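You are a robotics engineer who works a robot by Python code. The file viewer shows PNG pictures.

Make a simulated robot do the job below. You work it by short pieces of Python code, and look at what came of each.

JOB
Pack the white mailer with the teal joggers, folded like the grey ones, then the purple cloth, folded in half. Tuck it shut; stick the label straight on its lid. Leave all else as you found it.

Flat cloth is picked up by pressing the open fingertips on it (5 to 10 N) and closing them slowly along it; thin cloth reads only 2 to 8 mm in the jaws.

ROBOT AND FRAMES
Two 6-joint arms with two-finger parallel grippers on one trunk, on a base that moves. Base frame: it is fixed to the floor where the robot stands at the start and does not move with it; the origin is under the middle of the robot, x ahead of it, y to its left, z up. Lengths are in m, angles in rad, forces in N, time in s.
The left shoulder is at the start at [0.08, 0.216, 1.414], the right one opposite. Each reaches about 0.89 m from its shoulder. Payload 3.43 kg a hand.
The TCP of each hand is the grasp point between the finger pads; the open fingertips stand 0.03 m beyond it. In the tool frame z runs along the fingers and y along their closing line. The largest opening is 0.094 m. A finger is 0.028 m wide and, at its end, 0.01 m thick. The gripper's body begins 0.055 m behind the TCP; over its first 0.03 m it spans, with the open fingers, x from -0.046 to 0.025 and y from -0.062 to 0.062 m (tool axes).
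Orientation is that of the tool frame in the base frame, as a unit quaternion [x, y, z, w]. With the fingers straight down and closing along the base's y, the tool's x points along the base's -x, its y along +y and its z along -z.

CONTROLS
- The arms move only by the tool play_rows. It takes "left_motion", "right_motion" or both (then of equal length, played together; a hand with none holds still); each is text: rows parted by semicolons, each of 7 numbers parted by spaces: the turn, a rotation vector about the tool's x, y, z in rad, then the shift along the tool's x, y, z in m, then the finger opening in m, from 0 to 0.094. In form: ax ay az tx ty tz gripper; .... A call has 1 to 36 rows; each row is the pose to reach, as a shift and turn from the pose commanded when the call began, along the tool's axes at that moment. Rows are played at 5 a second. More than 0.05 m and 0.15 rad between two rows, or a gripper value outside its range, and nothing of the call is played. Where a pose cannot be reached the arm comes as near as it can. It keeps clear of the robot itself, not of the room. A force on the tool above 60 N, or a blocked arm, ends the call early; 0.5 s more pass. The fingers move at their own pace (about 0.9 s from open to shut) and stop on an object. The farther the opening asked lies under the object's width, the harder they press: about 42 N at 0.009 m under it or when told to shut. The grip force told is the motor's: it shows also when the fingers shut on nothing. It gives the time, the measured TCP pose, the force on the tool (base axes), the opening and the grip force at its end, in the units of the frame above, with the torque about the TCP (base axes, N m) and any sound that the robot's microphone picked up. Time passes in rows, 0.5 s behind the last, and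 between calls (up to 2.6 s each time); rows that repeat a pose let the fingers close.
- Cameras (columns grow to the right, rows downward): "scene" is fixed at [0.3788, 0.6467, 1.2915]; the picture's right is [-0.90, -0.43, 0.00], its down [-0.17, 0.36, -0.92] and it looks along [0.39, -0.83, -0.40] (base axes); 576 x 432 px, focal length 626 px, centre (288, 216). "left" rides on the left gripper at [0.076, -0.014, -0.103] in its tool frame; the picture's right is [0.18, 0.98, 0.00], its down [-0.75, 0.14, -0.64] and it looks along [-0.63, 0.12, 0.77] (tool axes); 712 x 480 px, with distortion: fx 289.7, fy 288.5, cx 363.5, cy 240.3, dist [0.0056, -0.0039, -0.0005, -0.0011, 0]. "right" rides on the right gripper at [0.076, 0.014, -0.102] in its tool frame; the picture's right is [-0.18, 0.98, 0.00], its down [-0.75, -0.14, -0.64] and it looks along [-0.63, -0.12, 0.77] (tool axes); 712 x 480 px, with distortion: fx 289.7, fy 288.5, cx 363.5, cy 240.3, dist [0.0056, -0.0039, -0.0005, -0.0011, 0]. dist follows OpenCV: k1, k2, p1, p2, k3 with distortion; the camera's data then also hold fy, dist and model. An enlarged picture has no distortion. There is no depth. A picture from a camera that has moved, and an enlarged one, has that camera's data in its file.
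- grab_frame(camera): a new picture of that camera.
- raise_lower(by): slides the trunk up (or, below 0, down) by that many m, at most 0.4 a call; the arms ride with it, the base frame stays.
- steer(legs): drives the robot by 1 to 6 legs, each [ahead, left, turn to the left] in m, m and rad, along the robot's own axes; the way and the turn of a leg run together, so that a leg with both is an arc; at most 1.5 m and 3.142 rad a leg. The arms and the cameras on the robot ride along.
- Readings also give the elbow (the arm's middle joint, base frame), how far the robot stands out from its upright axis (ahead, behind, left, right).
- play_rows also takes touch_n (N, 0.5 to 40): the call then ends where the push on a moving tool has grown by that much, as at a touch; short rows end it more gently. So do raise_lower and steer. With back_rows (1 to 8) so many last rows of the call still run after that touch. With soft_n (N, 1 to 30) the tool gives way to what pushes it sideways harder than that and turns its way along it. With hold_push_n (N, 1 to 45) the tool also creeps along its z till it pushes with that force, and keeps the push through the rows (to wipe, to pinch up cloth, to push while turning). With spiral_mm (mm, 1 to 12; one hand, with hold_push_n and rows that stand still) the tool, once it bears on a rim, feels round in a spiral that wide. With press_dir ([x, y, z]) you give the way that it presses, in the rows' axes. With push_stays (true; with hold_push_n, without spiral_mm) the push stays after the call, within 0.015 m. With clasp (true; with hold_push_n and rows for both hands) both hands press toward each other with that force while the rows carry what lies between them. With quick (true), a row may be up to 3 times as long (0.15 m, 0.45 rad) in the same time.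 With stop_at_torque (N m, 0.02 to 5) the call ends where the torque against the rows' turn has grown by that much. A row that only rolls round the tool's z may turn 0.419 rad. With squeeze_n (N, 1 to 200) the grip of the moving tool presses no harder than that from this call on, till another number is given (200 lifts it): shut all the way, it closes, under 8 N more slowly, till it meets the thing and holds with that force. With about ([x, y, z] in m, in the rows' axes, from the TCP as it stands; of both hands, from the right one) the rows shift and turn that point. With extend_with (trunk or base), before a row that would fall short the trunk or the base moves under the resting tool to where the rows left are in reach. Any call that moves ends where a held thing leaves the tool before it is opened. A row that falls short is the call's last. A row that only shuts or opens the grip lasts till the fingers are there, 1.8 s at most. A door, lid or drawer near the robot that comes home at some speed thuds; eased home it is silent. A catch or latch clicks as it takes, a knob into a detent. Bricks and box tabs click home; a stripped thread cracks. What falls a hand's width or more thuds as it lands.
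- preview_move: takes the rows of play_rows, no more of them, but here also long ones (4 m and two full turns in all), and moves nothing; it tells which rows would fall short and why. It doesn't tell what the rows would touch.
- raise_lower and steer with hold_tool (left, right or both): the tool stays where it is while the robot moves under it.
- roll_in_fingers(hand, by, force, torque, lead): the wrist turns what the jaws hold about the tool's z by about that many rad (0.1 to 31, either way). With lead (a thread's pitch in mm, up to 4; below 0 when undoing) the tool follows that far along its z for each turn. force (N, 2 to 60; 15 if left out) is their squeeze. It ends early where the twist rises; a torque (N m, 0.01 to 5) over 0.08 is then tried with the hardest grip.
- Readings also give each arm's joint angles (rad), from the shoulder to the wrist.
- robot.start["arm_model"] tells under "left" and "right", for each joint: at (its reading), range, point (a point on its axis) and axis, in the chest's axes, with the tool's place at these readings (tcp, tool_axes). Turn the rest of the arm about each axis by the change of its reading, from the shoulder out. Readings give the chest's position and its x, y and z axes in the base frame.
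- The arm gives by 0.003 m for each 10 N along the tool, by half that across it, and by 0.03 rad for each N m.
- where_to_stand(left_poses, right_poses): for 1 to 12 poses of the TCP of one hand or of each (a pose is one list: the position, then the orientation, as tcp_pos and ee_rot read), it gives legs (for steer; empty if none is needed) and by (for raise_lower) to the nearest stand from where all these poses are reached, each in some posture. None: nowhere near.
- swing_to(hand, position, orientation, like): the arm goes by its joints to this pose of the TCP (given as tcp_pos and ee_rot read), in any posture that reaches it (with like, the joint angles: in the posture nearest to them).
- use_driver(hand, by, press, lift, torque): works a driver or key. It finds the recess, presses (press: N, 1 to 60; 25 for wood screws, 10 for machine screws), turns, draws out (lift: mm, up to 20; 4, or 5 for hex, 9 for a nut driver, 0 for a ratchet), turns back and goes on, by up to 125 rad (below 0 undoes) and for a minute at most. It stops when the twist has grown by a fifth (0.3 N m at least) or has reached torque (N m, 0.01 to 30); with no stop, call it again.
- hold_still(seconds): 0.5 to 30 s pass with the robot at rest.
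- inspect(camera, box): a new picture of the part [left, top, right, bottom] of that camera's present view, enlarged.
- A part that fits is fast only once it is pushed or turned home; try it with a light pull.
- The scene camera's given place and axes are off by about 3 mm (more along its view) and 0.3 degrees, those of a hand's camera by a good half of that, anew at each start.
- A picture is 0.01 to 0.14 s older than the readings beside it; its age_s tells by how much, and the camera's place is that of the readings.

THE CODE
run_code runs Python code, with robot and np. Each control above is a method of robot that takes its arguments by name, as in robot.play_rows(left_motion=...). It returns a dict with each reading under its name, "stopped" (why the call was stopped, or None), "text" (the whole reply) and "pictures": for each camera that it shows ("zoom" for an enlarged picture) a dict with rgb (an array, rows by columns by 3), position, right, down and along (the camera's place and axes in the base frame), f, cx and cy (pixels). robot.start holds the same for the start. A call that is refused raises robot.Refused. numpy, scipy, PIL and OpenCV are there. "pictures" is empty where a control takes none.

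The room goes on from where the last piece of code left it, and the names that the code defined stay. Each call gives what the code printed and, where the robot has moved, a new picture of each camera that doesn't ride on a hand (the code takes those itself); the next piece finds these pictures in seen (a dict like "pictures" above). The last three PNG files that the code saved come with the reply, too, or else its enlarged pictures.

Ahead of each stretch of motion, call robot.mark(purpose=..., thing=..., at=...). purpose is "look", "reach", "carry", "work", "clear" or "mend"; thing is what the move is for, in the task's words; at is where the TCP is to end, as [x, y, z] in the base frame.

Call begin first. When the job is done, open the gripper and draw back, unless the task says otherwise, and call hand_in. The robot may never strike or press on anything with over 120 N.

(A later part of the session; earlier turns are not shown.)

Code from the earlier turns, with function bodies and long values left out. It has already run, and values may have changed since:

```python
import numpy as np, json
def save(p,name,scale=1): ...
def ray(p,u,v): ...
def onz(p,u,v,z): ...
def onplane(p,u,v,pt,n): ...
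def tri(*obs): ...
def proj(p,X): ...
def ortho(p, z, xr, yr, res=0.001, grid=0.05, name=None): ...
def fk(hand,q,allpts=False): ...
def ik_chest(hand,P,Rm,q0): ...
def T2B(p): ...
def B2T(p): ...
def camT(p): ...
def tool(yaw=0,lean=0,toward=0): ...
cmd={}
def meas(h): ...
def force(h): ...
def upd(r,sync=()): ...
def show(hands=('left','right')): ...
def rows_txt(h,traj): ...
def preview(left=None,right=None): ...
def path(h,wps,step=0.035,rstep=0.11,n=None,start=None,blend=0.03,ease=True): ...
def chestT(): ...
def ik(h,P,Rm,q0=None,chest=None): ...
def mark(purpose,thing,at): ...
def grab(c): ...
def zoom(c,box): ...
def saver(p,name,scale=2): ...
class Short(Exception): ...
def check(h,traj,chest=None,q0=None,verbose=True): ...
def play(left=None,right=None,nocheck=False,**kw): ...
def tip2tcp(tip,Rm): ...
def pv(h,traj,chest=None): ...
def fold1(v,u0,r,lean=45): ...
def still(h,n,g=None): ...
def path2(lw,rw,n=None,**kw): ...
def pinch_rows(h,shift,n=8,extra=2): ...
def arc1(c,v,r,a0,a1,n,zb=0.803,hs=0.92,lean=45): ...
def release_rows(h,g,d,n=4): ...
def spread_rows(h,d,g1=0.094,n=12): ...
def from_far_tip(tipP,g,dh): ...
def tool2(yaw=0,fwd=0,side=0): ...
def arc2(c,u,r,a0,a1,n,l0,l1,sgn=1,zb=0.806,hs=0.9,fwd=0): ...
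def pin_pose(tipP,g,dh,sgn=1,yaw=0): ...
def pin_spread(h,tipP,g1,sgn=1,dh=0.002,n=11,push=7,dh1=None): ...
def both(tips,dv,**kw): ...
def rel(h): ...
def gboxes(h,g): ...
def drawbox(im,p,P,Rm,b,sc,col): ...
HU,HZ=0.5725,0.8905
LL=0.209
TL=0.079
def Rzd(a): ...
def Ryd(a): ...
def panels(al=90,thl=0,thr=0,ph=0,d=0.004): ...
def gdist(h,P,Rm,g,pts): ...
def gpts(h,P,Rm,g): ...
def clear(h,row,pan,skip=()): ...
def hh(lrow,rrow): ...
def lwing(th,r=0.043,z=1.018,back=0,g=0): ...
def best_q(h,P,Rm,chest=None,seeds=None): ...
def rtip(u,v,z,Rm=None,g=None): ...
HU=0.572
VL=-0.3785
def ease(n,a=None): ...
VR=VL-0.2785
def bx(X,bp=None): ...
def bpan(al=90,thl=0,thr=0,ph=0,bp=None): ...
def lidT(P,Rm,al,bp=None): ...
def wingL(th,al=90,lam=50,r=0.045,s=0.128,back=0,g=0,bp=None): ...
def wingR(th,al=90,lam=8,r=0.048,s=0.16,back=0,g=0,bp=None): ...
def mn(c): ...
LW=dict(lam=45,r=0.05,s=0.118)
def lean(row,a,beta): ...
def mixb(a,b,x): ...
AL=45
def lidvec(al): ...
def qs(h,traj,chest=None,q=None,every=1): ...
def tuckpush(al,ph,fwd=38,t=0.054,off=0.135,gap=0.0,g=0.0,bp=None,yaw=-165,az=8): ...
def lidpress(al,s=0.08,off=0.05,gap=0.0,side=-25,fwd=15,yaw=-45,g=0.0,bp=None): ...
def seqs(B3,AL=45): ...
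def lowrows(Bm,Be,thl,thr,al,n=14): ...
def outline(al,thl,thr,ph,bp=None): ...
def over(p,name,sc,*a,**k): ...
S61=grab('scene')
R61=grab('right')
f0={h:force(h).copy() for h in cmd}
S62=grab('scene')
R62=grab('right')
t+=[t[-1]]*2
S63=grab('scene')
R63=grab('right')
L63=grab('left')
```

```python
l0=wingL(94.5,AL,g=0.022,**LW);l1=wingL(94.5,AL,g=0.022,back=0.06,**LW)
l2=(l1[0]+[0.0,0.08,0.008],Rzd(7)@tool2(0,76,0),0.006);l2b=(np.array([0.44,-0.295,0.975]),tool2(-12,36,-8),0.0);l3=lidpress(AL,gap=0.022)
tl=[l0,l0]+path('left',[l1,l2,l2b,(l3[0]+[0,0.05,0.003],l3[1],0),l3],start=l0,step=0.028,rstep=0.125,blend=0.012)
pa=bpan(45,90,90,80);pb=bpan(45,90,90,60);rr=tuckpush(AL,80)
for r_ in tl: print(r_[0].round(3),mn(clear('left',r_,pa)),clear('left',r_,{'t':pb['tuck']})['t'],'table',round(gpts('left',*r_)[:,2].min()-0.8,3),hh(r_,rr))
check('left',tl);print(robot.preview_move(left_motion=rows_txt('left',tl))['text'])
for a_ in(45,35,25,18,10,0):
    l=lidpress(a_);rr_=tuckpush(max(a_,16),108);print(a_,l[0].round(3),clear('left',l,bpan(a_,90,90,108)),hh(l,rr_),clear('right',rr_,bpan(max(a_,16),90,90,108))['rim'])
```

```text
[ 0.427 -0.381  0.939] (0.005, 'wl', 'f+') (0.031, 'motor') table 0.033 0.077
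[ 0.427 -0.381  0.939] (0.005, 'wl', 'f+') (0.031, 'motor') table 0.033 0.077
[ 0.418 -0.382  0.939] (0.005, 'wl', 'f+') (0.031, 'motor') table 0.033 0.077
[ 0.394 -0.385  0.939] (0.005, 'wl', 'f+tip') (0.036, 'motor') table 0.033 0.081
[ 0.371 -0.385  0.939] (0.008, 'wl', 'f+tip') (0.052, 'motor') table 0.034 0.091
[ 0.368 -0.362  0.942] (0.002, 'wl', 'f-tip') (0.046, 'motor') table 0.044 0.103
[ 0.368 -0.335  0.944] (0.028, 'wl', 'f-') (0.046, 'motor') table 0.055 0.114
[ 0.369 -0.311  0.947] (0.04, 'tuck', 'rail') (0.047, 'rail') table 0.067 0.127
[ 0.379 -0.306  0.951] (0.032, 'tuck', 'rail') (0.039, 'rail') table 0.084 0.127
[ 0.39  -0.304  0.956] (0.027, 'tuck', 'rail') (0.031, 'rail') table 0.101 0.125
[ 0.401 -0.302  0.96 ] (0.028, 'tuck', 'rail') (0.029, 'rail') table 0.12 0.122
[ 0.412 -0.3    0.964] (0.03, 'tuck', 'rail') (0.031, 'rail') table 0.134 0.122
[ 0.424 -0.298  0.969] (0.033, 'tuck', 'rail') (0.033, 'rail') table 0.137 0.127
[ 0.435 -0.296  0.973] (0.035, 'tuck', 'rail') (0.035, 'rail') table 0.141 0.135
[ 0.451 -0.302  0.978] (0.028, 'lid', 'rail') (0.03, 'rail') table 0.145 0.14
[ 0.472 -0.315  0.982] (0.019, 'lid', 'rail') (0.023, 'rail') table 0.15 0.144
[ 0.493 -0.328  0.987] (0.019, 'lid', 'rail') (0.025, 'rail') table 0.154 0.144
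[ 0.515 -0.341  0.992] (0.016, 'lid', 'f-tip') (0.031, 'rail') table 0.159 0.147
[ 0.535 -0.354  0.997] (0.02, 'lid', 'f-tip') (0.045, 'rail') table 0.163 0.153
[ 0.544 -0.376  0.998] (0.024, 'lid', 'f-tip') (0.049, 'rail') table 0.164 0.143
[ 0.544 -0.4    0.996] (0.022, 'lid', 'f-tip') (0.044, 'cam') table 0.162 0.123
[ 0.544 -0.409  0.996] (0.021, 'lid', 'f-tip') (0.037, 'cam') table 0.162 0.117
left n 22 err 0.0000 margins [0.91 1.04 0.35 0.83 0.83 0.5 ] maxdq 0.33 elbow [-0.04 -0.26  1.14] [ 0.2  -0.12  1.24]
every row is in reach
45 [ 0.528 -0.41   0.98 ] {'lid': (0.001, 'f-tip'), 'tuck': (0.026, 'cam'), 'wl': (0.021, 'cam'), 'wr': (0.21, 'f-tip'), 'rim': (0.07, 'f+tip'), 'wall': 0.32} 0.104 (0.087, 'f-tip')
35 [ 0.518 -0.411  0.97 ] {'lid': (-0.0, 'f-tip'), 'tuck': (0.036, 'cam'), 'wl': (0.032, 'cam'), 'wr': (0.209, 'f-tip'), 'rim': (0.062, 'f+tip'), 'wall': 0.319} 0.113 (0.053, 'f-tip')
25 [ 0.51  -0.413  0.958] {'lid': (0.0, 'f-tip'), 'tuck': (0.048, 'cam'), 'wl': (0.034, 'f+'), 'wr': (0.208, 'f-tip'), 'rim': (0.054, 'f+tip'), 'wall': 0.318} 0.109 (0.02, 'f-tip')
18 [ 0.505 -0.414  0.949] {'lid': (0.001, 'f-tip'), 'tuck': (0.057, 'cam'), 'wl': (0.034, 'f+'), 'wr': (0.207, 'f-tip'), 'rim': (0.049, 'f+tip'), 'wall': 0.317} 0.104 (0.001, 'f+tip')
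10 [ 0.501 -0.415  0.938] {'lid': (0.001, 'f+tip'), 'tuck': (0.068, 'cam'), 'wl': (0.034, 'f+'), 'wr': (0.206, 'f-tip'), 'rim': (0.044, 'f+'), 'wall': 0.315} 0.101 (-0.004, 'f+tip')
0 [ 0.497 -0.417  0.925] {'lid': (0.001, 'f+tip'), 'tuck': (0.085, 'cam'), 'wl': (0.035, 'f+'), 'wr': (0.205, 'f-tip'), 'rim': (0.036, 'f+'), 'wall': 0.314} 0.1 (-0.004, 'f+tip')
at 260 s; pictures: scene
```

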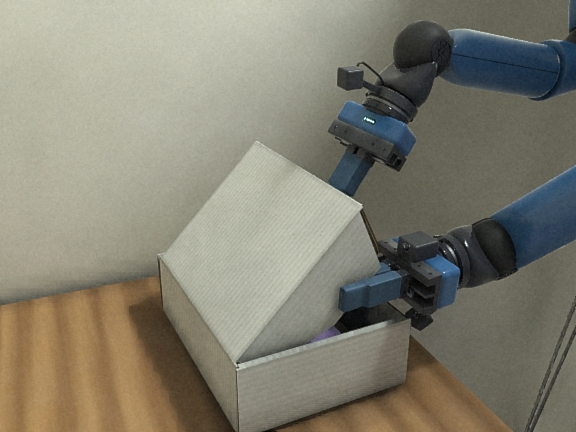

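```python
l1=wingL(94.5,AL,g=0.022,back=0.068,**LW);l2=(l1[0]+[0.006,0.08,0.008],Rzd(7)@tool2(0,76,0),0.008)
tr_=[tuckpush(AL,113-31*x) for x in ease(4)]
tl=[(*cmd['left'],0.0)]*3+[l0,l0]+path('left',[l1,l2],start=l0,step=0.026,rstep=0.125,blend=0.010)
tr_+=[tr_[-1]]*(len(tl)-len(tr_))
print([mn(clear('left',r_,pa))[0] for r_ in tl[3:]])
txt=robot.preview_move(left_motion=rows_txt('left',tl),right_motion=rows_txt('right',tr_))['text'];print(txt)
if 'short' not in txt:
    mark('clear',"mailer's left lid wing",tl[-1][0]);r=play(left=tl,right=tr_)
    S64=grab('scene');R64=grab('right');L64=grab('left');over(S64,'o.png',2,45,90,90,82);over(R64,'r.png',1.5,45,90,90,82);save(L64,'l.png',1.5)
```

```text
[0.005, 0.005, 0.005, 0.005, 0.005, 0.013, 0.006, 0.027, 0.044, 0.044]
every row is in reach
>> ["left joints allow a turn about the tool's z of: [4.712, -1.047]", "right joints allow a turn about the tool's z of: [0.175, -5.585]"]
left P [ 0.3647 -0.3096  0.9473] dcmd [-0.0009 -0.0001  0.0005] dR 0.006 z [ 0.96  0.12 -0.24] y [-0.12  0.99  0.  ] F [-2.8 -2.8 -2.5] gap 0.0083 0.2 q [-0.81 -0.09  1.31 -1.54 -0.89  1.83]
right P [ 0.3746 -0.5144  1.031 ] dcmd [-0.0008 -0.0001 -0.0009] dR 0.005 z [ 0.6   0.12 -0.79] y [ 0.4  -0.9   0.16] F [ 0.2 -1.7 -0.8] gap 0.0 22.9 q [-0.05 -0.18  2.04  0.1  -1.2   2.72]
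t 263.0 stopped None chest [-0.114  -0.3411  1.5032] hdg 0.1 {}
at 263 s; pictures: scene, o.png, r.png, l.png
```

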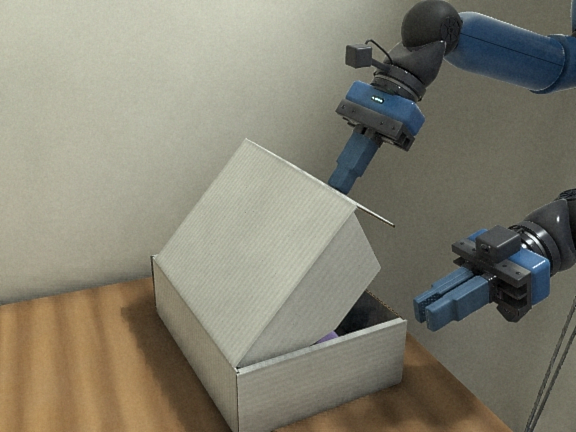

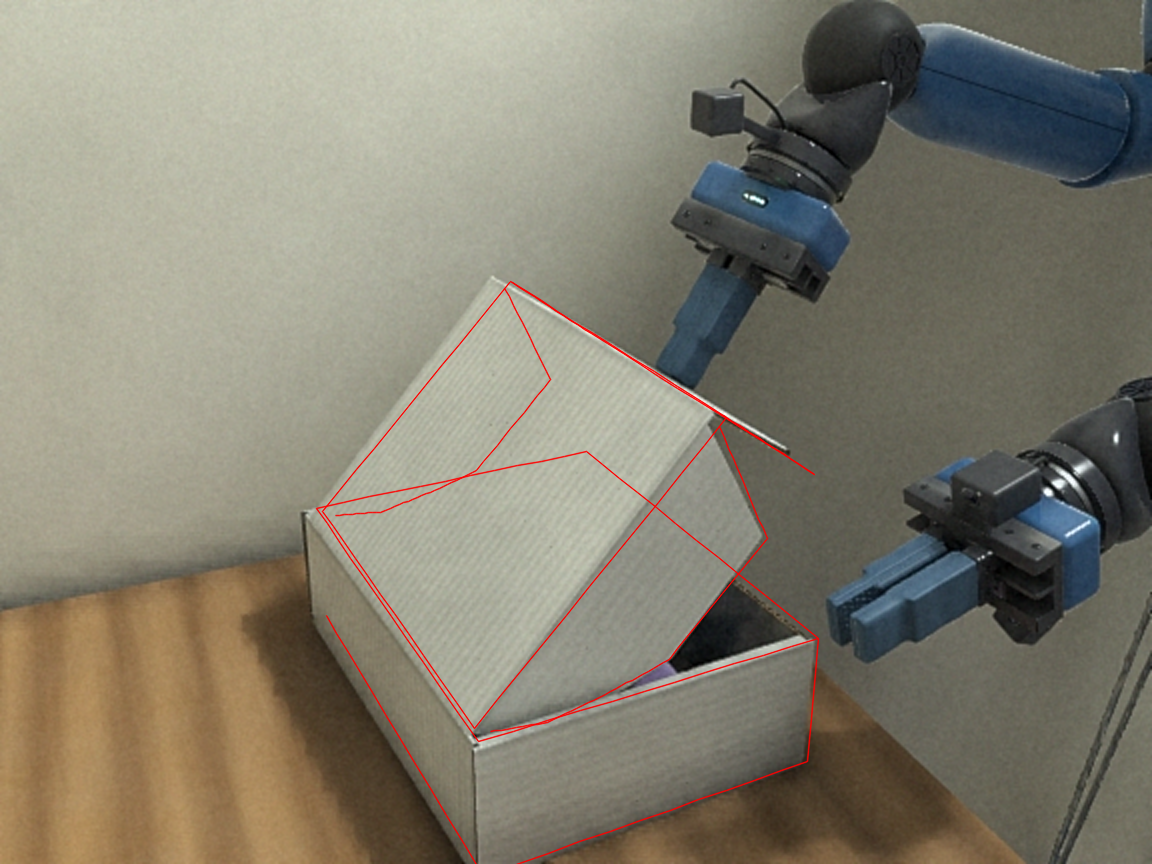

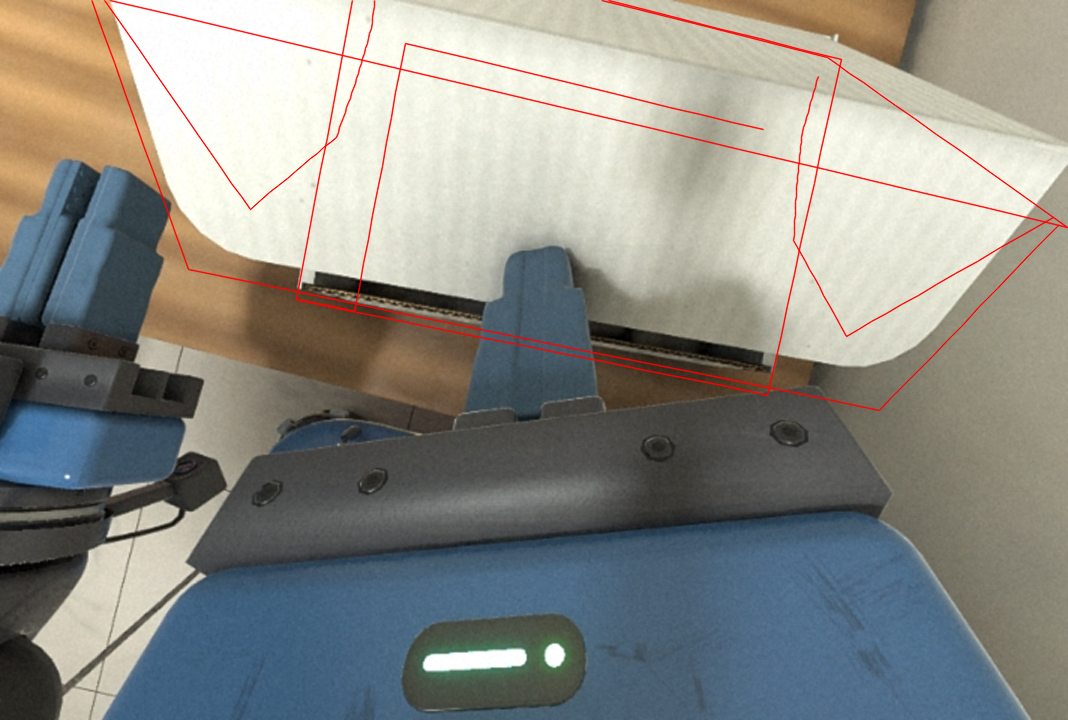

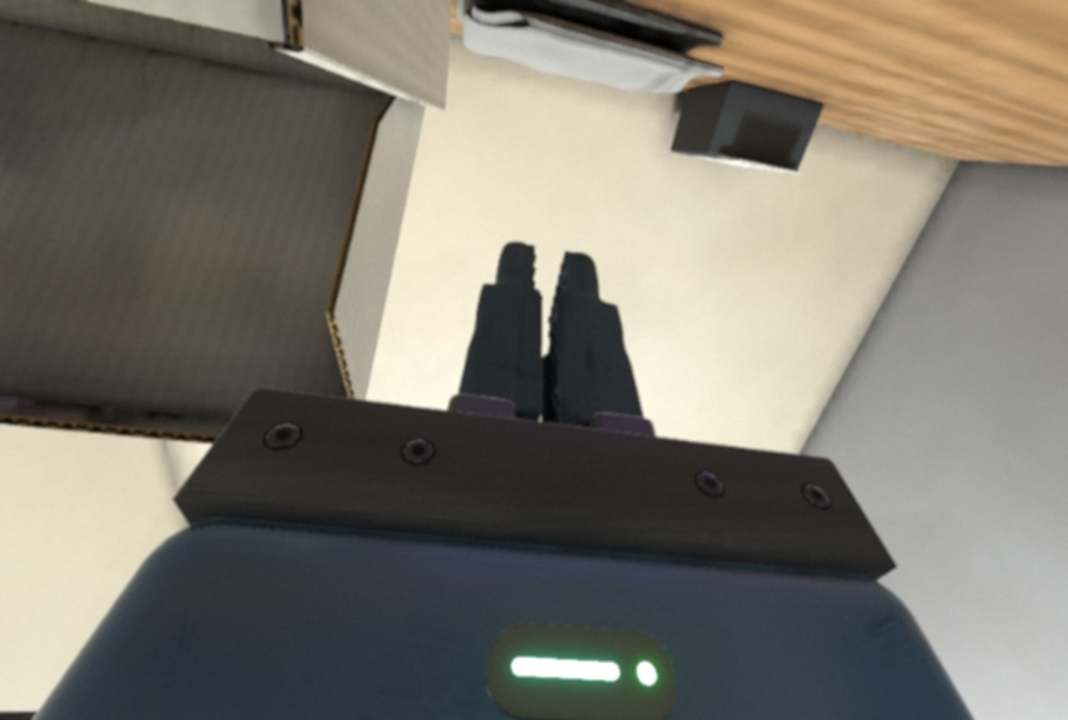

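```python
from scipy.optimize import least_squares
def mpts(bp,al,ph,D=0.216,zr=0.8905,ll=None):
    ll=LL if ll is None else ll
    e,n=lidvec(al);H=np.array([HU,0,HZ]);V=np.array([0,1.,0]);f=np.radians(ph);td=np.cos(f)*e+np.sin(f)*n
    ub=0.574;uf=ub-D;vl=VL+0.0105;vr=VR-0.0105
    d=dict(BL=(ub,vl,zr),BR=(ub,vr,zr),FL=(uf,vl,zr),FR=(uf,vr,zr),FLb=(uf,vl,0.8),BRb=(ub,vr,0.8),BLb=(ub,vl,0.8),FRb=(uf,vr,0.8),
      lidL=H+VL*V+(ll+0.001)*e-0.0015*n,lidR=H+VR*V+(ll+0.001)*e-0.0015*n,wtip=H+VL*V+0.1745*e+0.078*n,wlow=H+VL*V+0.088*e+0.078*n,
      tipL=H+(VL-0.023)*V+ll*e+TL*td,tipR=H+(VR+0.023)*V+ll*e+TL*td)
    return {k:bx(np.array(v,float),bp) for k,v in d.items()}
def fit(obs,x0,free):
    x0=np.array(x0,float);free=list(free)
    def res(y):
        x=x0.copy();x[free]=y;m=mpts(x[:3],x[3],x[4],x[5],x[6],x[7]);o=[]
        for p,sc,dct in obs:
            for k,uv in dct.items():
                z=(m[k]-p['position'])@np.array(p['along']);o+=list((proj(p,m[k][None])[0]-((np.array(uv)+0.5)/sc-0.5))*z/p['f']*1000)
        return o
    s=least_squares(res,x0[free],loss='soft_l1');x=x0.copy();x[free]=s.x;return x,np.array(s.fun).round(1)
obs=[(S64,2,dict(BL=(474,744),BR=(303,513),FL=(813,641),FLb=(803,762),BRb=(312,622),lidR=(493,277),lidL=(713,412),wtip=(767,538),wlow=(671,657),tipL=(789,451))),
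     (R64,1.5,dict(FL=(301,286),FR=(774,371),BR=(838,35),tipL=(232,253),tipR=(868,366))),(L64,1.5,dict(FL=(303,50),BL=(444,107),wtip=(327,311)))]
x,rs=fit(obs,[0.575,-0.365,6,46,78,0.216,0.8905,0.209],range(8));print(x.round(4),rs)
```

```text
[ 0.5779 -0.3603  5.6405 46.3853 79.2991  0.2135  0.8886  0.2082] [ 1.3  2.9 -1.1  0.6 -1.7 -0.5 -2.3  0.7 -0.  -0.2 -2.6  0.4  0.8 -0.2
 -4.8 -2.5 -3.7  0.2 -2.1 -1.1 -1.   2.8  0.4  1.7 -0.1  2.9  1.8  4.2
 -4.3  3.3  1.3  0.   1.9  3.6  1.3  1.4]
at 263 s; pictures: none, as the robot has not moved
```

```python
BP=[0.578,-0.3615,5.7];LL=0.2085;AL=46.3
l2b=(np.array([0.44,-0.29,0.975]),tool2(-12,36,-8),0.0);l3=lidpress(AL,gap=0.022);l4=lidpress(AL,gap=0.003)
tl=path('left',[l2b,(l3[0]+[0,0.05,0.003],l3[1],0),l3,l4],step=0.026,rstep=0.125,blend=0.012)
pa=bpan(AL,89,89,79)
print([mn(clear('left',r_,pa))[0] for r_ in tl]);check('left',tl)
txt=robot.preview_move(left_motion=rows_txt('left',tl))['text'];print(txt)
if 'short' not in txt:
    mark('reach',"mailer's lid",tl[-1][0]);r=play(left=tl)
    S65=grab('scene');R65=grab('right');L65=grab('left');over(S65,'o.png',2,AL,89,89,79);over(R65,'r.png',1.5,AL,89,89,79);over(L65,'l.png',1.5,AL,89,89,79)
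```

```text
[0.048, 0.038, 0.032, 0.033, 0.036, 0.039, 0.041, 0.032, 0.021, 0.02, 0.017, 0.02, 0.026, 0.023, 0.011, 0.003]
left n 16 err 0.0000 margins [1.09 1.04 0.81 1.39 0.84 1.26] maxdq 0.33 elbow [-0.04 -0.21  1.14] [ 0.2  -0.12  1.24]
every row is in reach
>> ["left joints allow a turn about the tool's z of: [2.443, -3.491]"]
left P [ 0.5352 -0.4074  0.9842] dcmd [-0.0008  0.0002  0.0006] dR 0.005 z [ 0.28 -0.39 -0.88] y [ 0.69  0.71 -0.1 ] F [-0.4 -0.1 -1.2] gap 0.0 18.5 q [-0.38  0.61  0.88  0.3  -1.08 -0.46]
t 266.7 stopped None chest [-0.1138 -0.3409  1.5032] hdg 0.1 {}
at 267 s; pictures: scene, o.png, r.png, l.png
```

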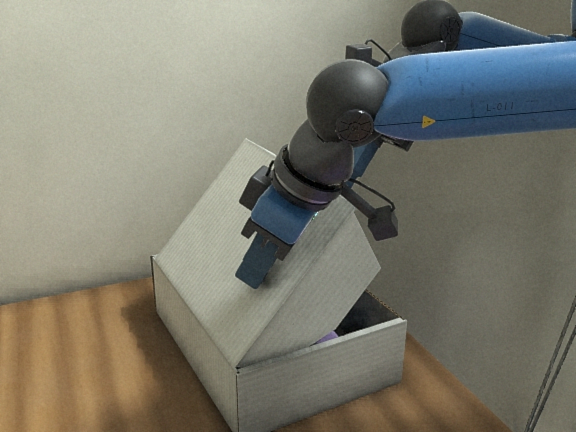

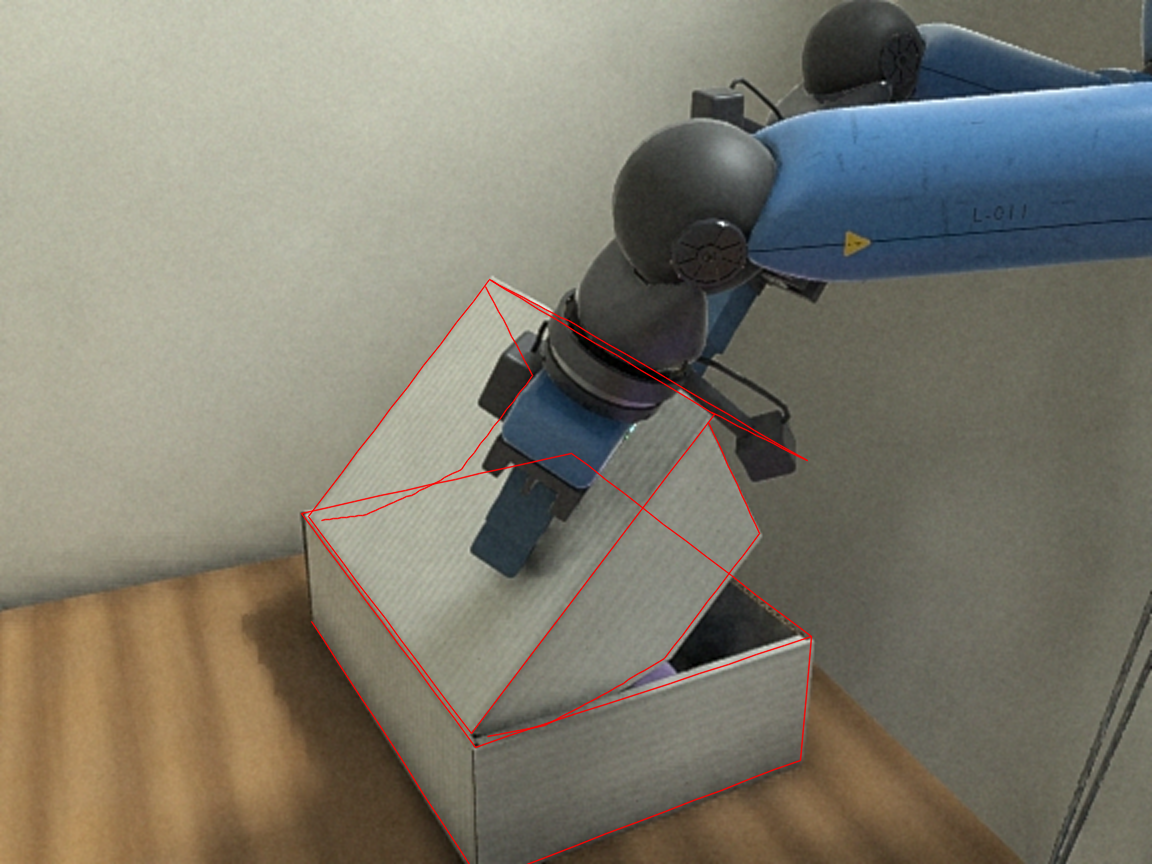

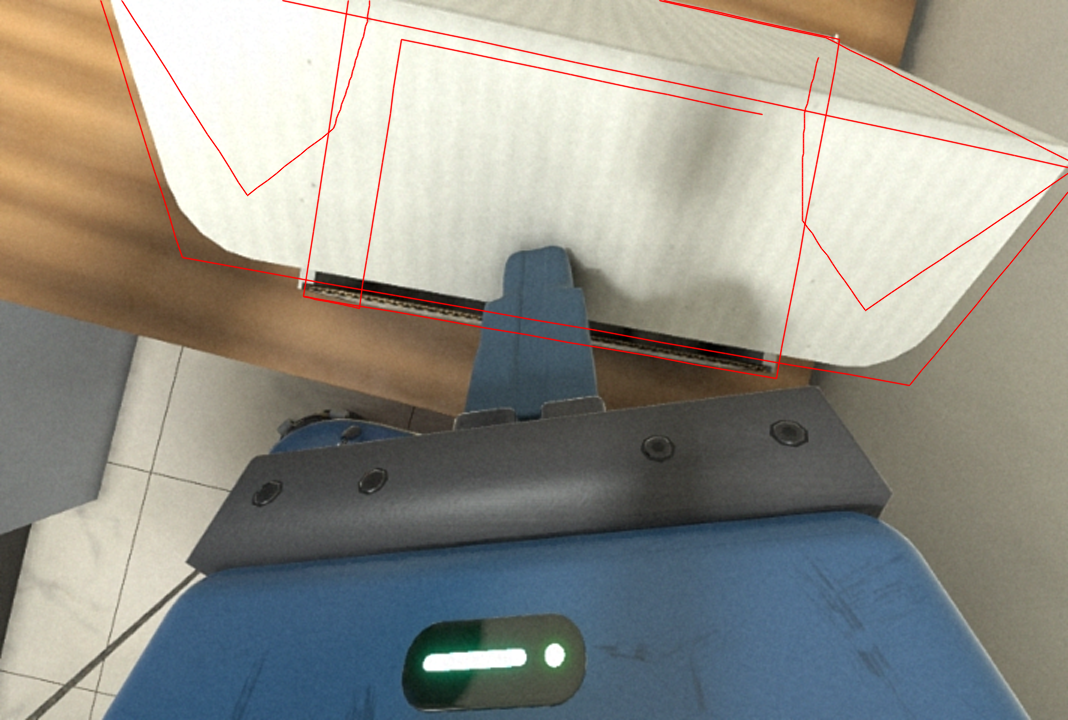

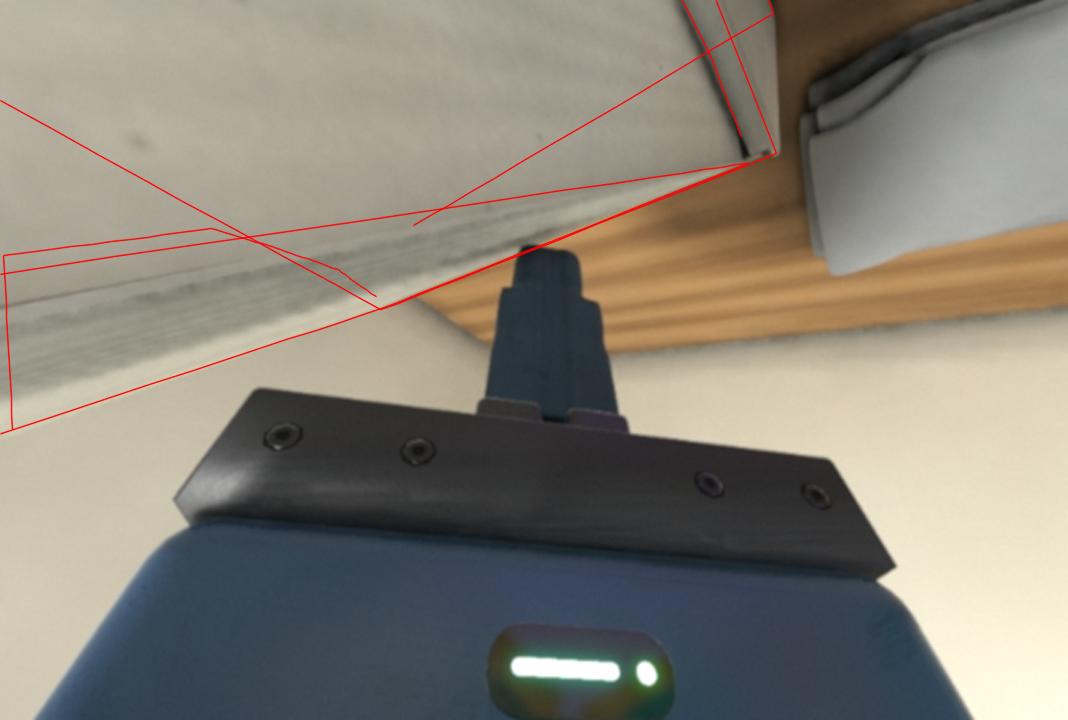

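```python
s_=least_squares(lambda y:(tuckpush(AL,y[0],t=y[1],off=y[2])[0]-cmd['right'][0])*1000,[80,0.056,0.135]);print(s_.x,s_.fun)
ph0,t0,off0=s_.x
xs=ease(11)
A=lambda x:AL+(32-AL)*x
tl=[lidpress(A(x),gap=-0.0005) for x in xs]
tr_=[tuckpush(A(x),ph0+(110-ph0)*x,t=t0+(0.055-t0)*x,off=off0) for x in xs]
mark('work',"mailer's tuck flap",tr_[-1][0]);r=play(left=tl,right=tr_)
S66=grab('scene');R66=grab('right');L66=grab('left');over(S66,'o.png',2,32,89,89,110);over(R66,'r.png',1.5,32,89,89,110);over(L66,'l.png',1.5,32,89,89,110)
```

```text
[79.9457  0.0669  0.1319] [0. 0. 0.]
>> ["left joints allow a turn about the tool's z of: [2.443, -3.316]", "right joints allow a turn about the tool's z of: [0.349, -5.585]"]
left P [ 0.5193 -0.4103  0.968 ] dcmd [-0.0004 -0.0001  0.0018] dR 0.006 z [ 0.28 -0.39 -0.88] y [ 0.69  0.71 -0.1 ] F [2.1 0.3 2.1] gap 0.0 18.4 q [-0.39  0.56  0.9   0.3  -1.05 -0.45]
right P [ 0.371  -0.515   0.9626] dcmd [-0.002  -0.0004 -0.0007] dR 0.005 z [ 0.6   0.14 -0.79] y [ 0.43 -0.89  0.16] F [-3. -1.  3.] gap 0.0 22.6 q [-0.04 -0.2   1.84  0.14 -0.99  2.65]
t 269.4 stopped None chest [-0.1141 -0.3409  1.5032] hdg 0.2 {}
at 269 s; pictures: scene, o.png, r.png, l.png
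```

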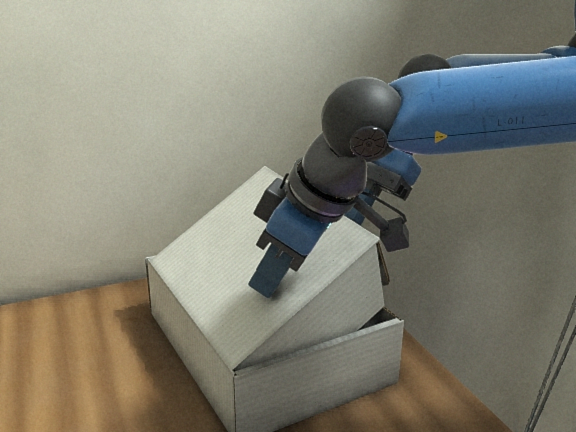

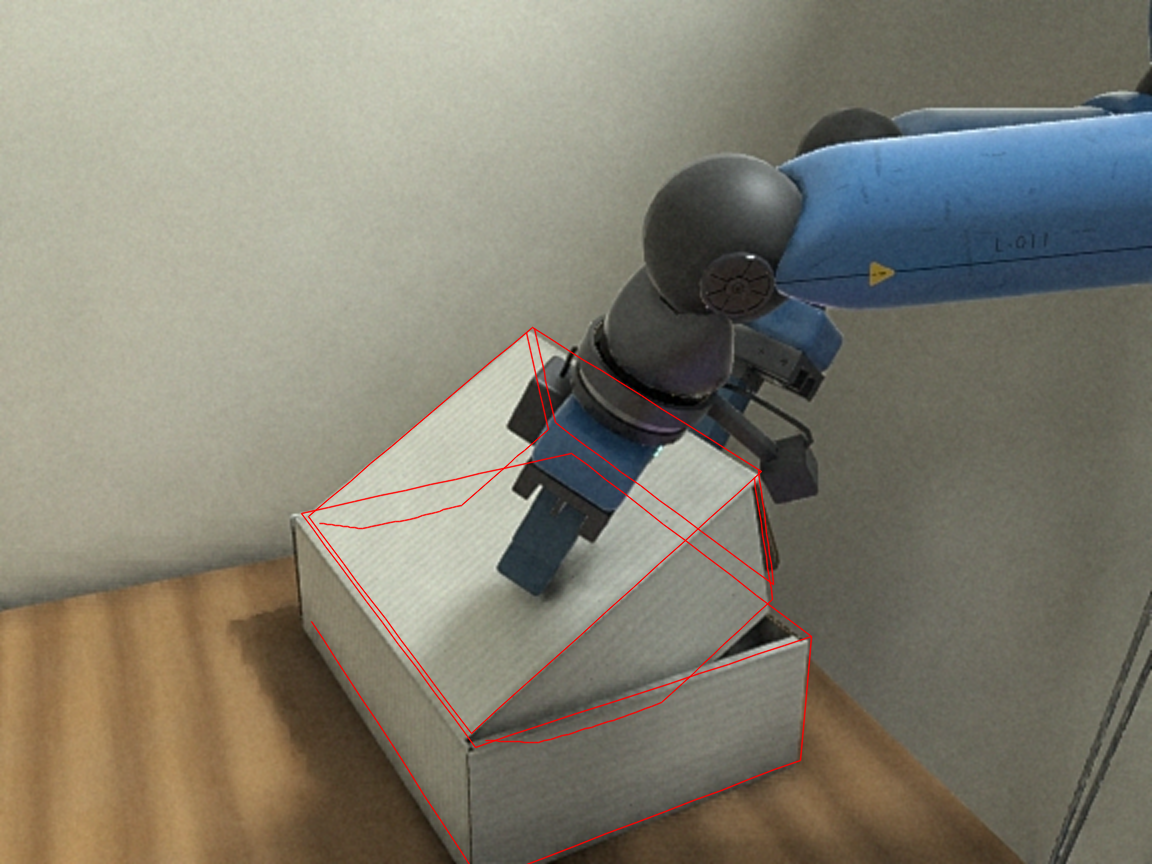

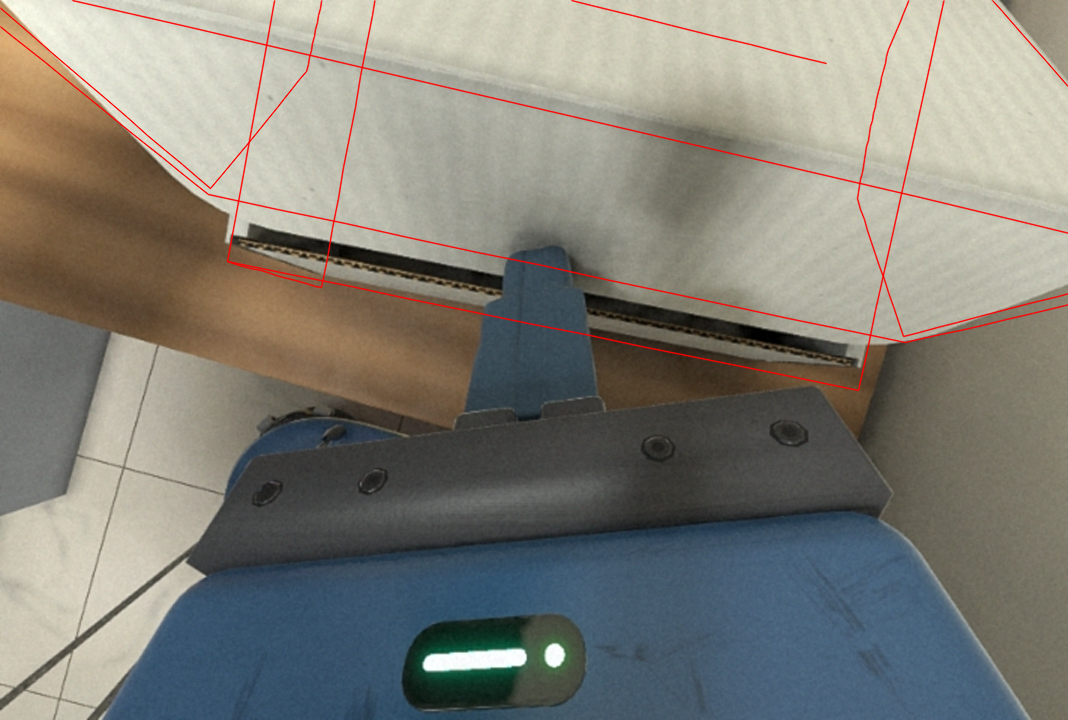

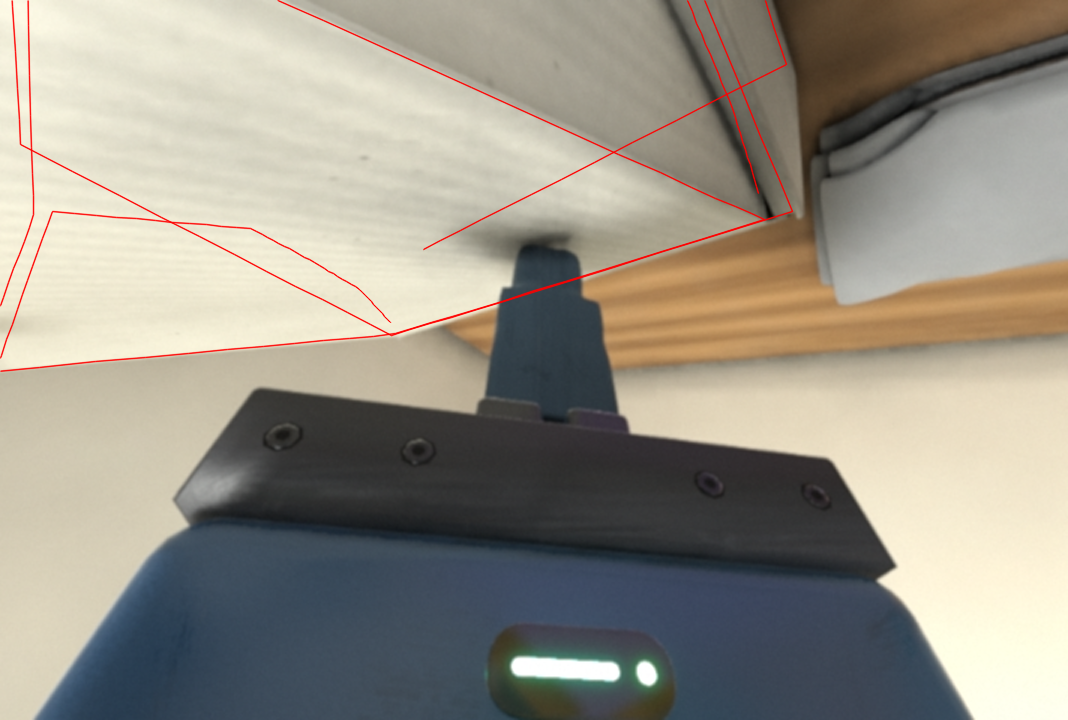

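```python
Z66=zoom('scene',[330,210,450,330]);save(Z66,'z.png',1.5);ZL66=zoom('left',[310,120,430,200]);save(ZL66,'zl.png',1.2)
obs=[(S66,2,dict(BL=(468,749),BR=(291,516),FL=(809,641),FLb=(801,762),BRb=(301,627),lidR=(529,333),lidL=(758,474),wtip=(768,604))),
     (R66,1.5,dict(FL=(227,243),FR=(860,368),tipL=(228,212),tipR=(868,345))),(L66,1.5,dict(BL=(802,217),BR=(400,336),BLb=(797,70)))]
x,rs=fit(obs,[0.582,-0.361,6.5,31,103,0.2135,0.8886,0.2085],range(7));print(x.round(4),rs)
for h in cmd: print(h,clear(h,(*meas(h),0.0),bpan(x[3],89,89,x[4],x[:3])))
```

```text
[  0.583   -0.3582   6.0477  31.6008 101.2002   0.2148   0.8892   0.2085] [ 0.3  2.3  0.6  0.2 -2.4  0.1 -4.1  1.9  1.4 -1.2 -2.6 -3.5 -0.9 -0.7
 -2.   0.  -1.4  1.1 -0.1  2.3  9.1  3.3 -4.9 -0.4  1.7 -0.1 -0.1  2.
  0.3 -0.4]
left {'lid': (-0.0, 'f-tip'), 'tuck': (0.036, 'cam'), 'wl': (0.034, 'cam'), 'wr': (0.206, 'f-tip'), 'rim': (0.062, 'f+tip'), 'wall': 0.319}
right {'lid': (0.043, 'f+'), 'tuck': (0.0, 'f+tip'), 'wl': (0.119, 'f-'), 'wr': (0.116, 'rail'), 'rim': (0.041, 'f-tip'), 'wall': 0.171}
at 269 s; pictures: z.png, zl.png
```

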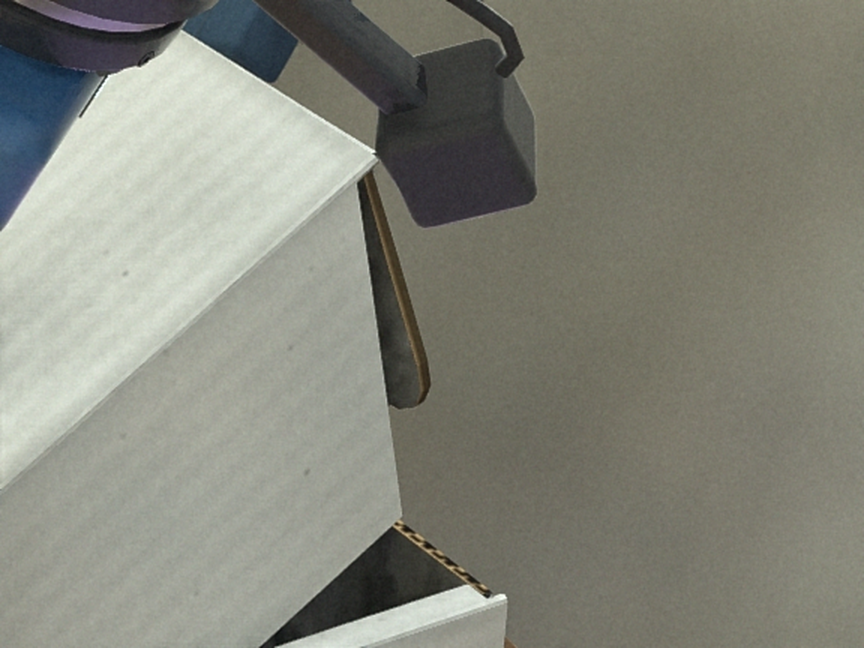

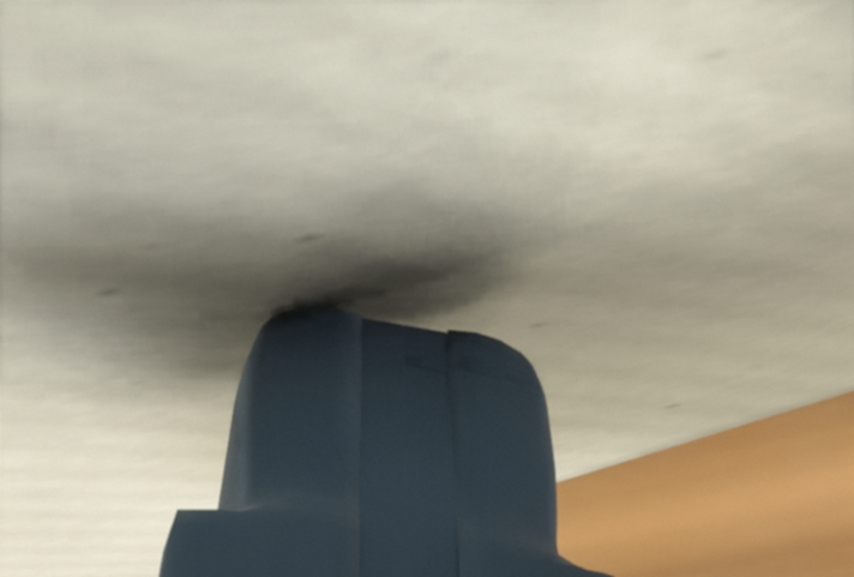

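```python
BP=[0.583,-0.3582,6.05];AL=31.6
def solveR(al):
    return least_squares(lambda y:(tuckpush(al,y[0],t=y[1],off=y[2])[0]-cmd['right'][0])*1000,[100,0.056,0.135]).x
def solveL(al):
    return least_squares(lambda y:(lidpress(al,s=y[0],off=y[1],gap=y[2])[0]-cmd['left'][0])*1000,[0.08,0.05,0]).x
ph0,t0,off0=solveR(AL);s0,ol0,gp0=solveL(AL);print(ph0,t0,off0,s0,ol0,gp0)
xs=ease(7);A=lambda x:AL+(24-AL)*x
tl=[lidpress(A(x),s=s0+0.002*x,off=ol0,gap=gp0) for x in xs]
tr_=[tuckpush(A(x),ph0+(114-ph0)*x,t=t0+(0.054-t0)*x,off=off0) for x in xs]
mark('work',"mailer's tuck flap",tr_[-1][0]);r=play(left=tl,right=tr_)
S67=grab('scene');R67=grab('right');L67=grab('left');over(S67,'o.png',2,24,89,89,112);over(R67,'r.png',1.5,24,89,89,112);Z67=zoom('scene',[330,230,450,350]);save(Z67,'z.png',1.5)
```

```text
103.75486738477566 0.055793796492837076 0.133322712211118 0.08469858485960294 0.05233698973972482 -0.002847174690403027
>> ["left joints allow a turn about the tool's z of: [2.443, -3.316]", "right joints allow a turn about the tool's z of: [0.349, -5.585]"]
left P [ 0.5123 -0.4111  0.9585] dcmd [0.0004 0.0006 0.0014] dR 0.008 z [ 0.28 -0.39 -0.88] y [ 0.69  0.72 -0.1 ] F [3.4 0.4 2. ] gap 0.0 18.5 q [-0.4   0.55  0.9   0.3  -1.03 -0.44]
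right P [ 0.3744 -0.5151  0.9354] dcmd [-0.0021 -0.0009 -0.0012] dR 0.007 z [ 0.59  0.14 -0.79] y [ 0.43 -0.89  0.16] F [-3.  -2.5 -0.3] gap 0.0 22.8 q [-0.04 -0.19  1.74  0.16 -0.91  2.62]
t 271.1 stopped None chest [-0.1139 -0.341   1.5032] hdg 0.1 {}
at 271 s; pictures: scene, o.png, r.png, z.png
```

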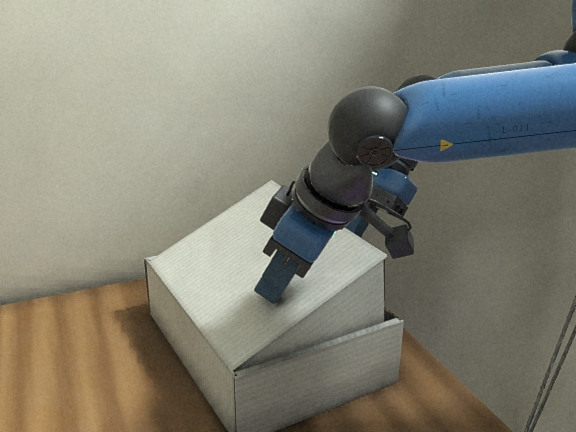

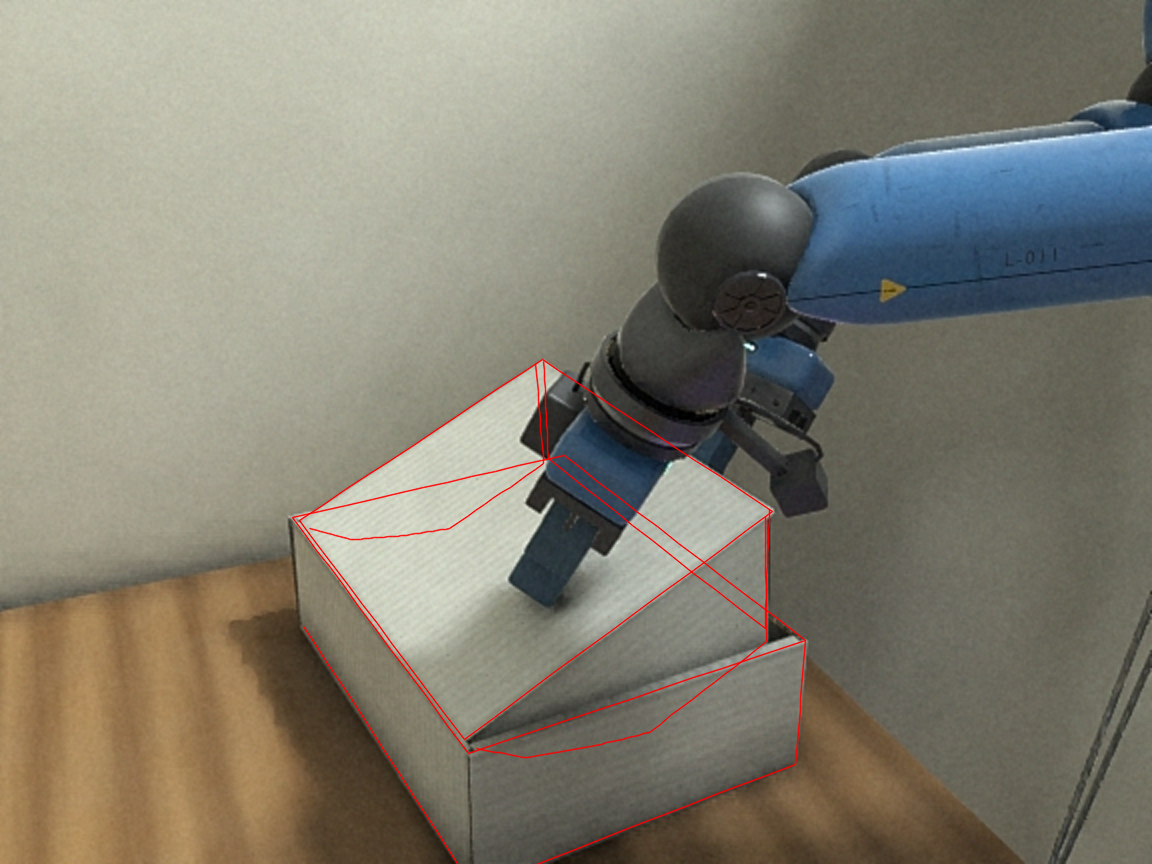

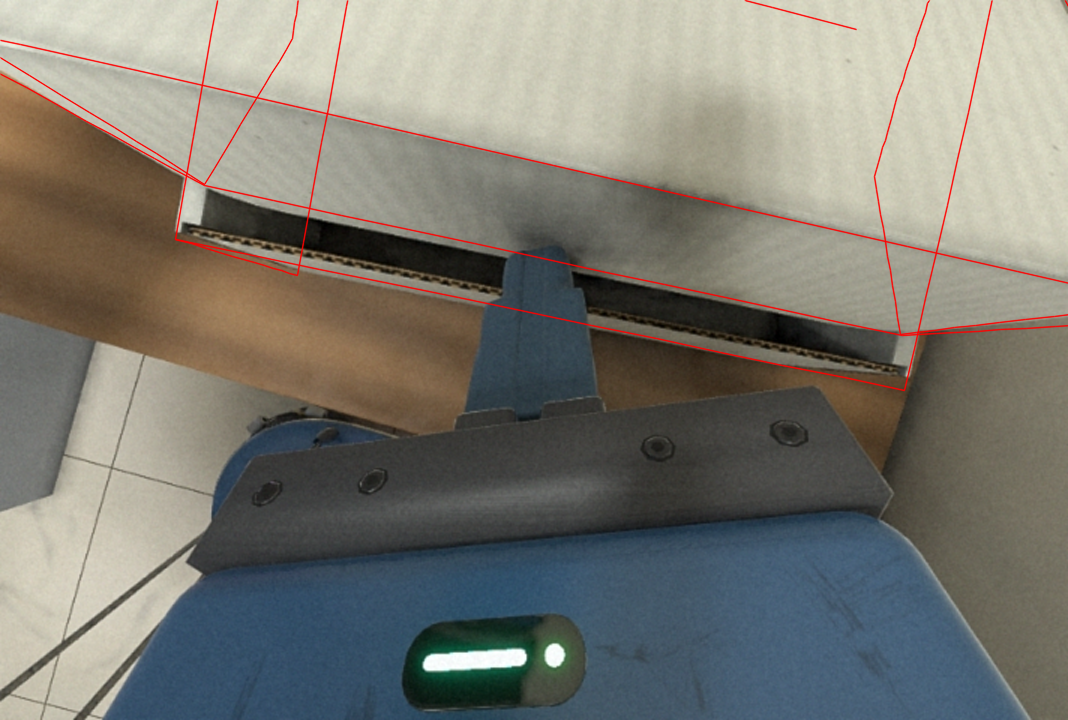

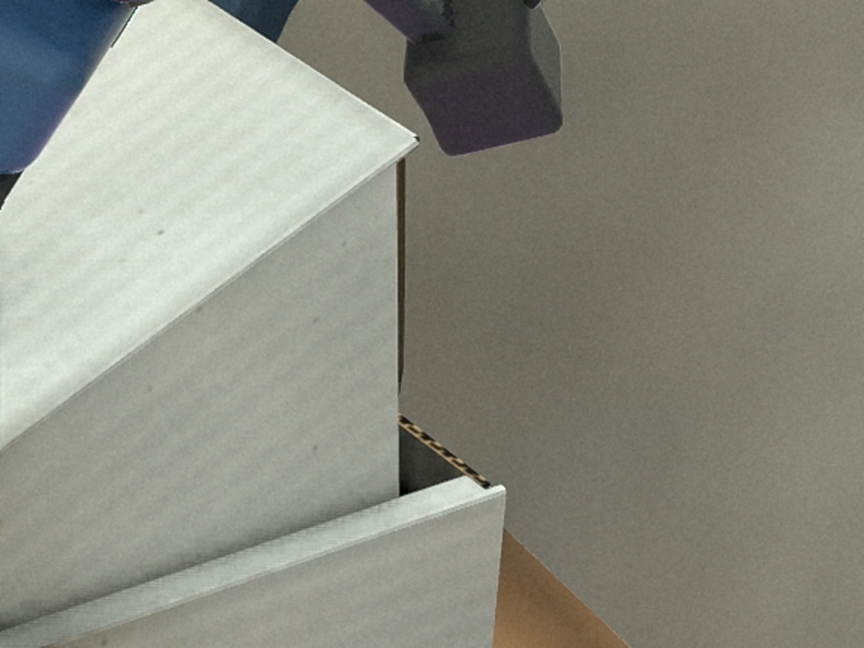

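```python
AL=24;ph0,t0,off0=solveR(AL);s0,ol0,gp0=solveL(AL);print(ph0,t0,off0,s0,ol0,gp0)
als=[23.3,22,20.5,19,17.5,16,14.5,13,11.5,10.5,10]
tl=[lidpress(a_,s=s0+0.001,off=ol0,gap=gp0) for a_ in als]
z0=cmd['right'][0][2];tr_=[]
for a_,p_ in zip(als[:5],(114,113.5,112.5,111,109)):
    zt=max(z0-0.0085,z0-(24-a_)*0.0033)
    tt=least_squares(lambda y:(tuckpush(a_,p_,t=y[0],off=off0)[0][2]-zt)*1000,[0.05]).x[0]
    tr_.append(tuckpush(a_,p_,t=tt,off=off0))
Pe,Re,_=tr_[-1]
tr_+=path('right',[(Pe+[-0.024,-0.002,0.006],Re,0.0),(Pe+[-0.026,-0.002,0.045],Re,0.0)],start=tr_[-1],n=6,blend=0.012)
for a_,r_ in zip(als,tr_): c=clear('right',r_,bpan(a_,89,89,100));print(a_,r_[0].round(4),c['rim'],c['lid'])
mark('work',"mailer's tuck flap",tr_[4][0]);r=play(left=tl,right=tr_)
S68=grab('scene');R68=grab('right');over(S68,'o.png',2,10,89,89,97);save(R68,'r.png',1.5)
```

```text
114.0 0.05400000000000001 0.13332271221111794 0.08669858485960287 0.052336989739724823 -0.0028471746904030655
23.3 [ 0.3761 -0.5142  0.9343] (0.012, 'f-tip') (0.028, 'f+')
22 [ 0.3751 -0.5143  0.93  ] (0.009, 'f-tip') (0.028, 'f+')
20.5 [ 0.3734 -0.5145  0.9281] (0.008, 'f-tip') (0.026, 'f+')
19 [ 0.3714 -0.5147  0.9281] (0.008, 'f+tip') (0.023, 'f+')
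17.5 [ 0.3692 -0.5149  0.9281] (0.009, 'f+tip') (0.02, 'f+')
16 [ 0.3646 -0.5153  0.9293] (0.013, 'f+tip') (0.018, 'f+')
14.5 [ 0.3527 -0.5163  0.933 ] (0.023, 'f+tip') (0.024, 'f+')
13 [ 0.3455 -0.5169  0.9418] (0.035, 'f+tip') (0.021, 'f+tip')
11.5 [ 0.3441 -0.5169  0.9554] (0.046, 'f+tip') (0.021, 'f+tip')
10.5 [ 0.3434 -0.5169  0.9684] (0.057, 'f+tip') (0.032, 'f+tip')
10 [ 0.3432 -0.5169  0.9731] (0.061, 'f+tip') (0.037, 'f+tip')
>> ["left joints allow a turn about the tool's z of: [2.443, -3.316]", "right joints allow a turn about the tool's z of: [0.349, -5.585]"]
left P [ 0.5017 -0.4137  0.9382] dcmd [-0.001   0.0006  0.0017] dR 0.002 z [ 0.28 -0.4  -0.88] y [ 0.69  0.72 -0.1 ] F [0.8 0.7 1.8] gap 0.0 18.7 q [-0.41  0.53  0.86  0.31 -0.98 -0.45]
right P [ 0.3431 -0.5176  0.9726] dcmd [-0.0001 -0.0007 -0.0005] dR 0.003 z [ 0.6   0.15 -0.79] y [ 0.43 -0.89  0.16] F [ 1.3 -0.1 -0.8] gap 0.0 23.2 q [-0.03 -0.28  1.94  0.15 -1.01  2.63]
t 273.6 stopped None chest [-0.1138 -0.3408  1.5032] hdg 0.1 {}
at 274 s; pictures: scene, o.png, r.png
```

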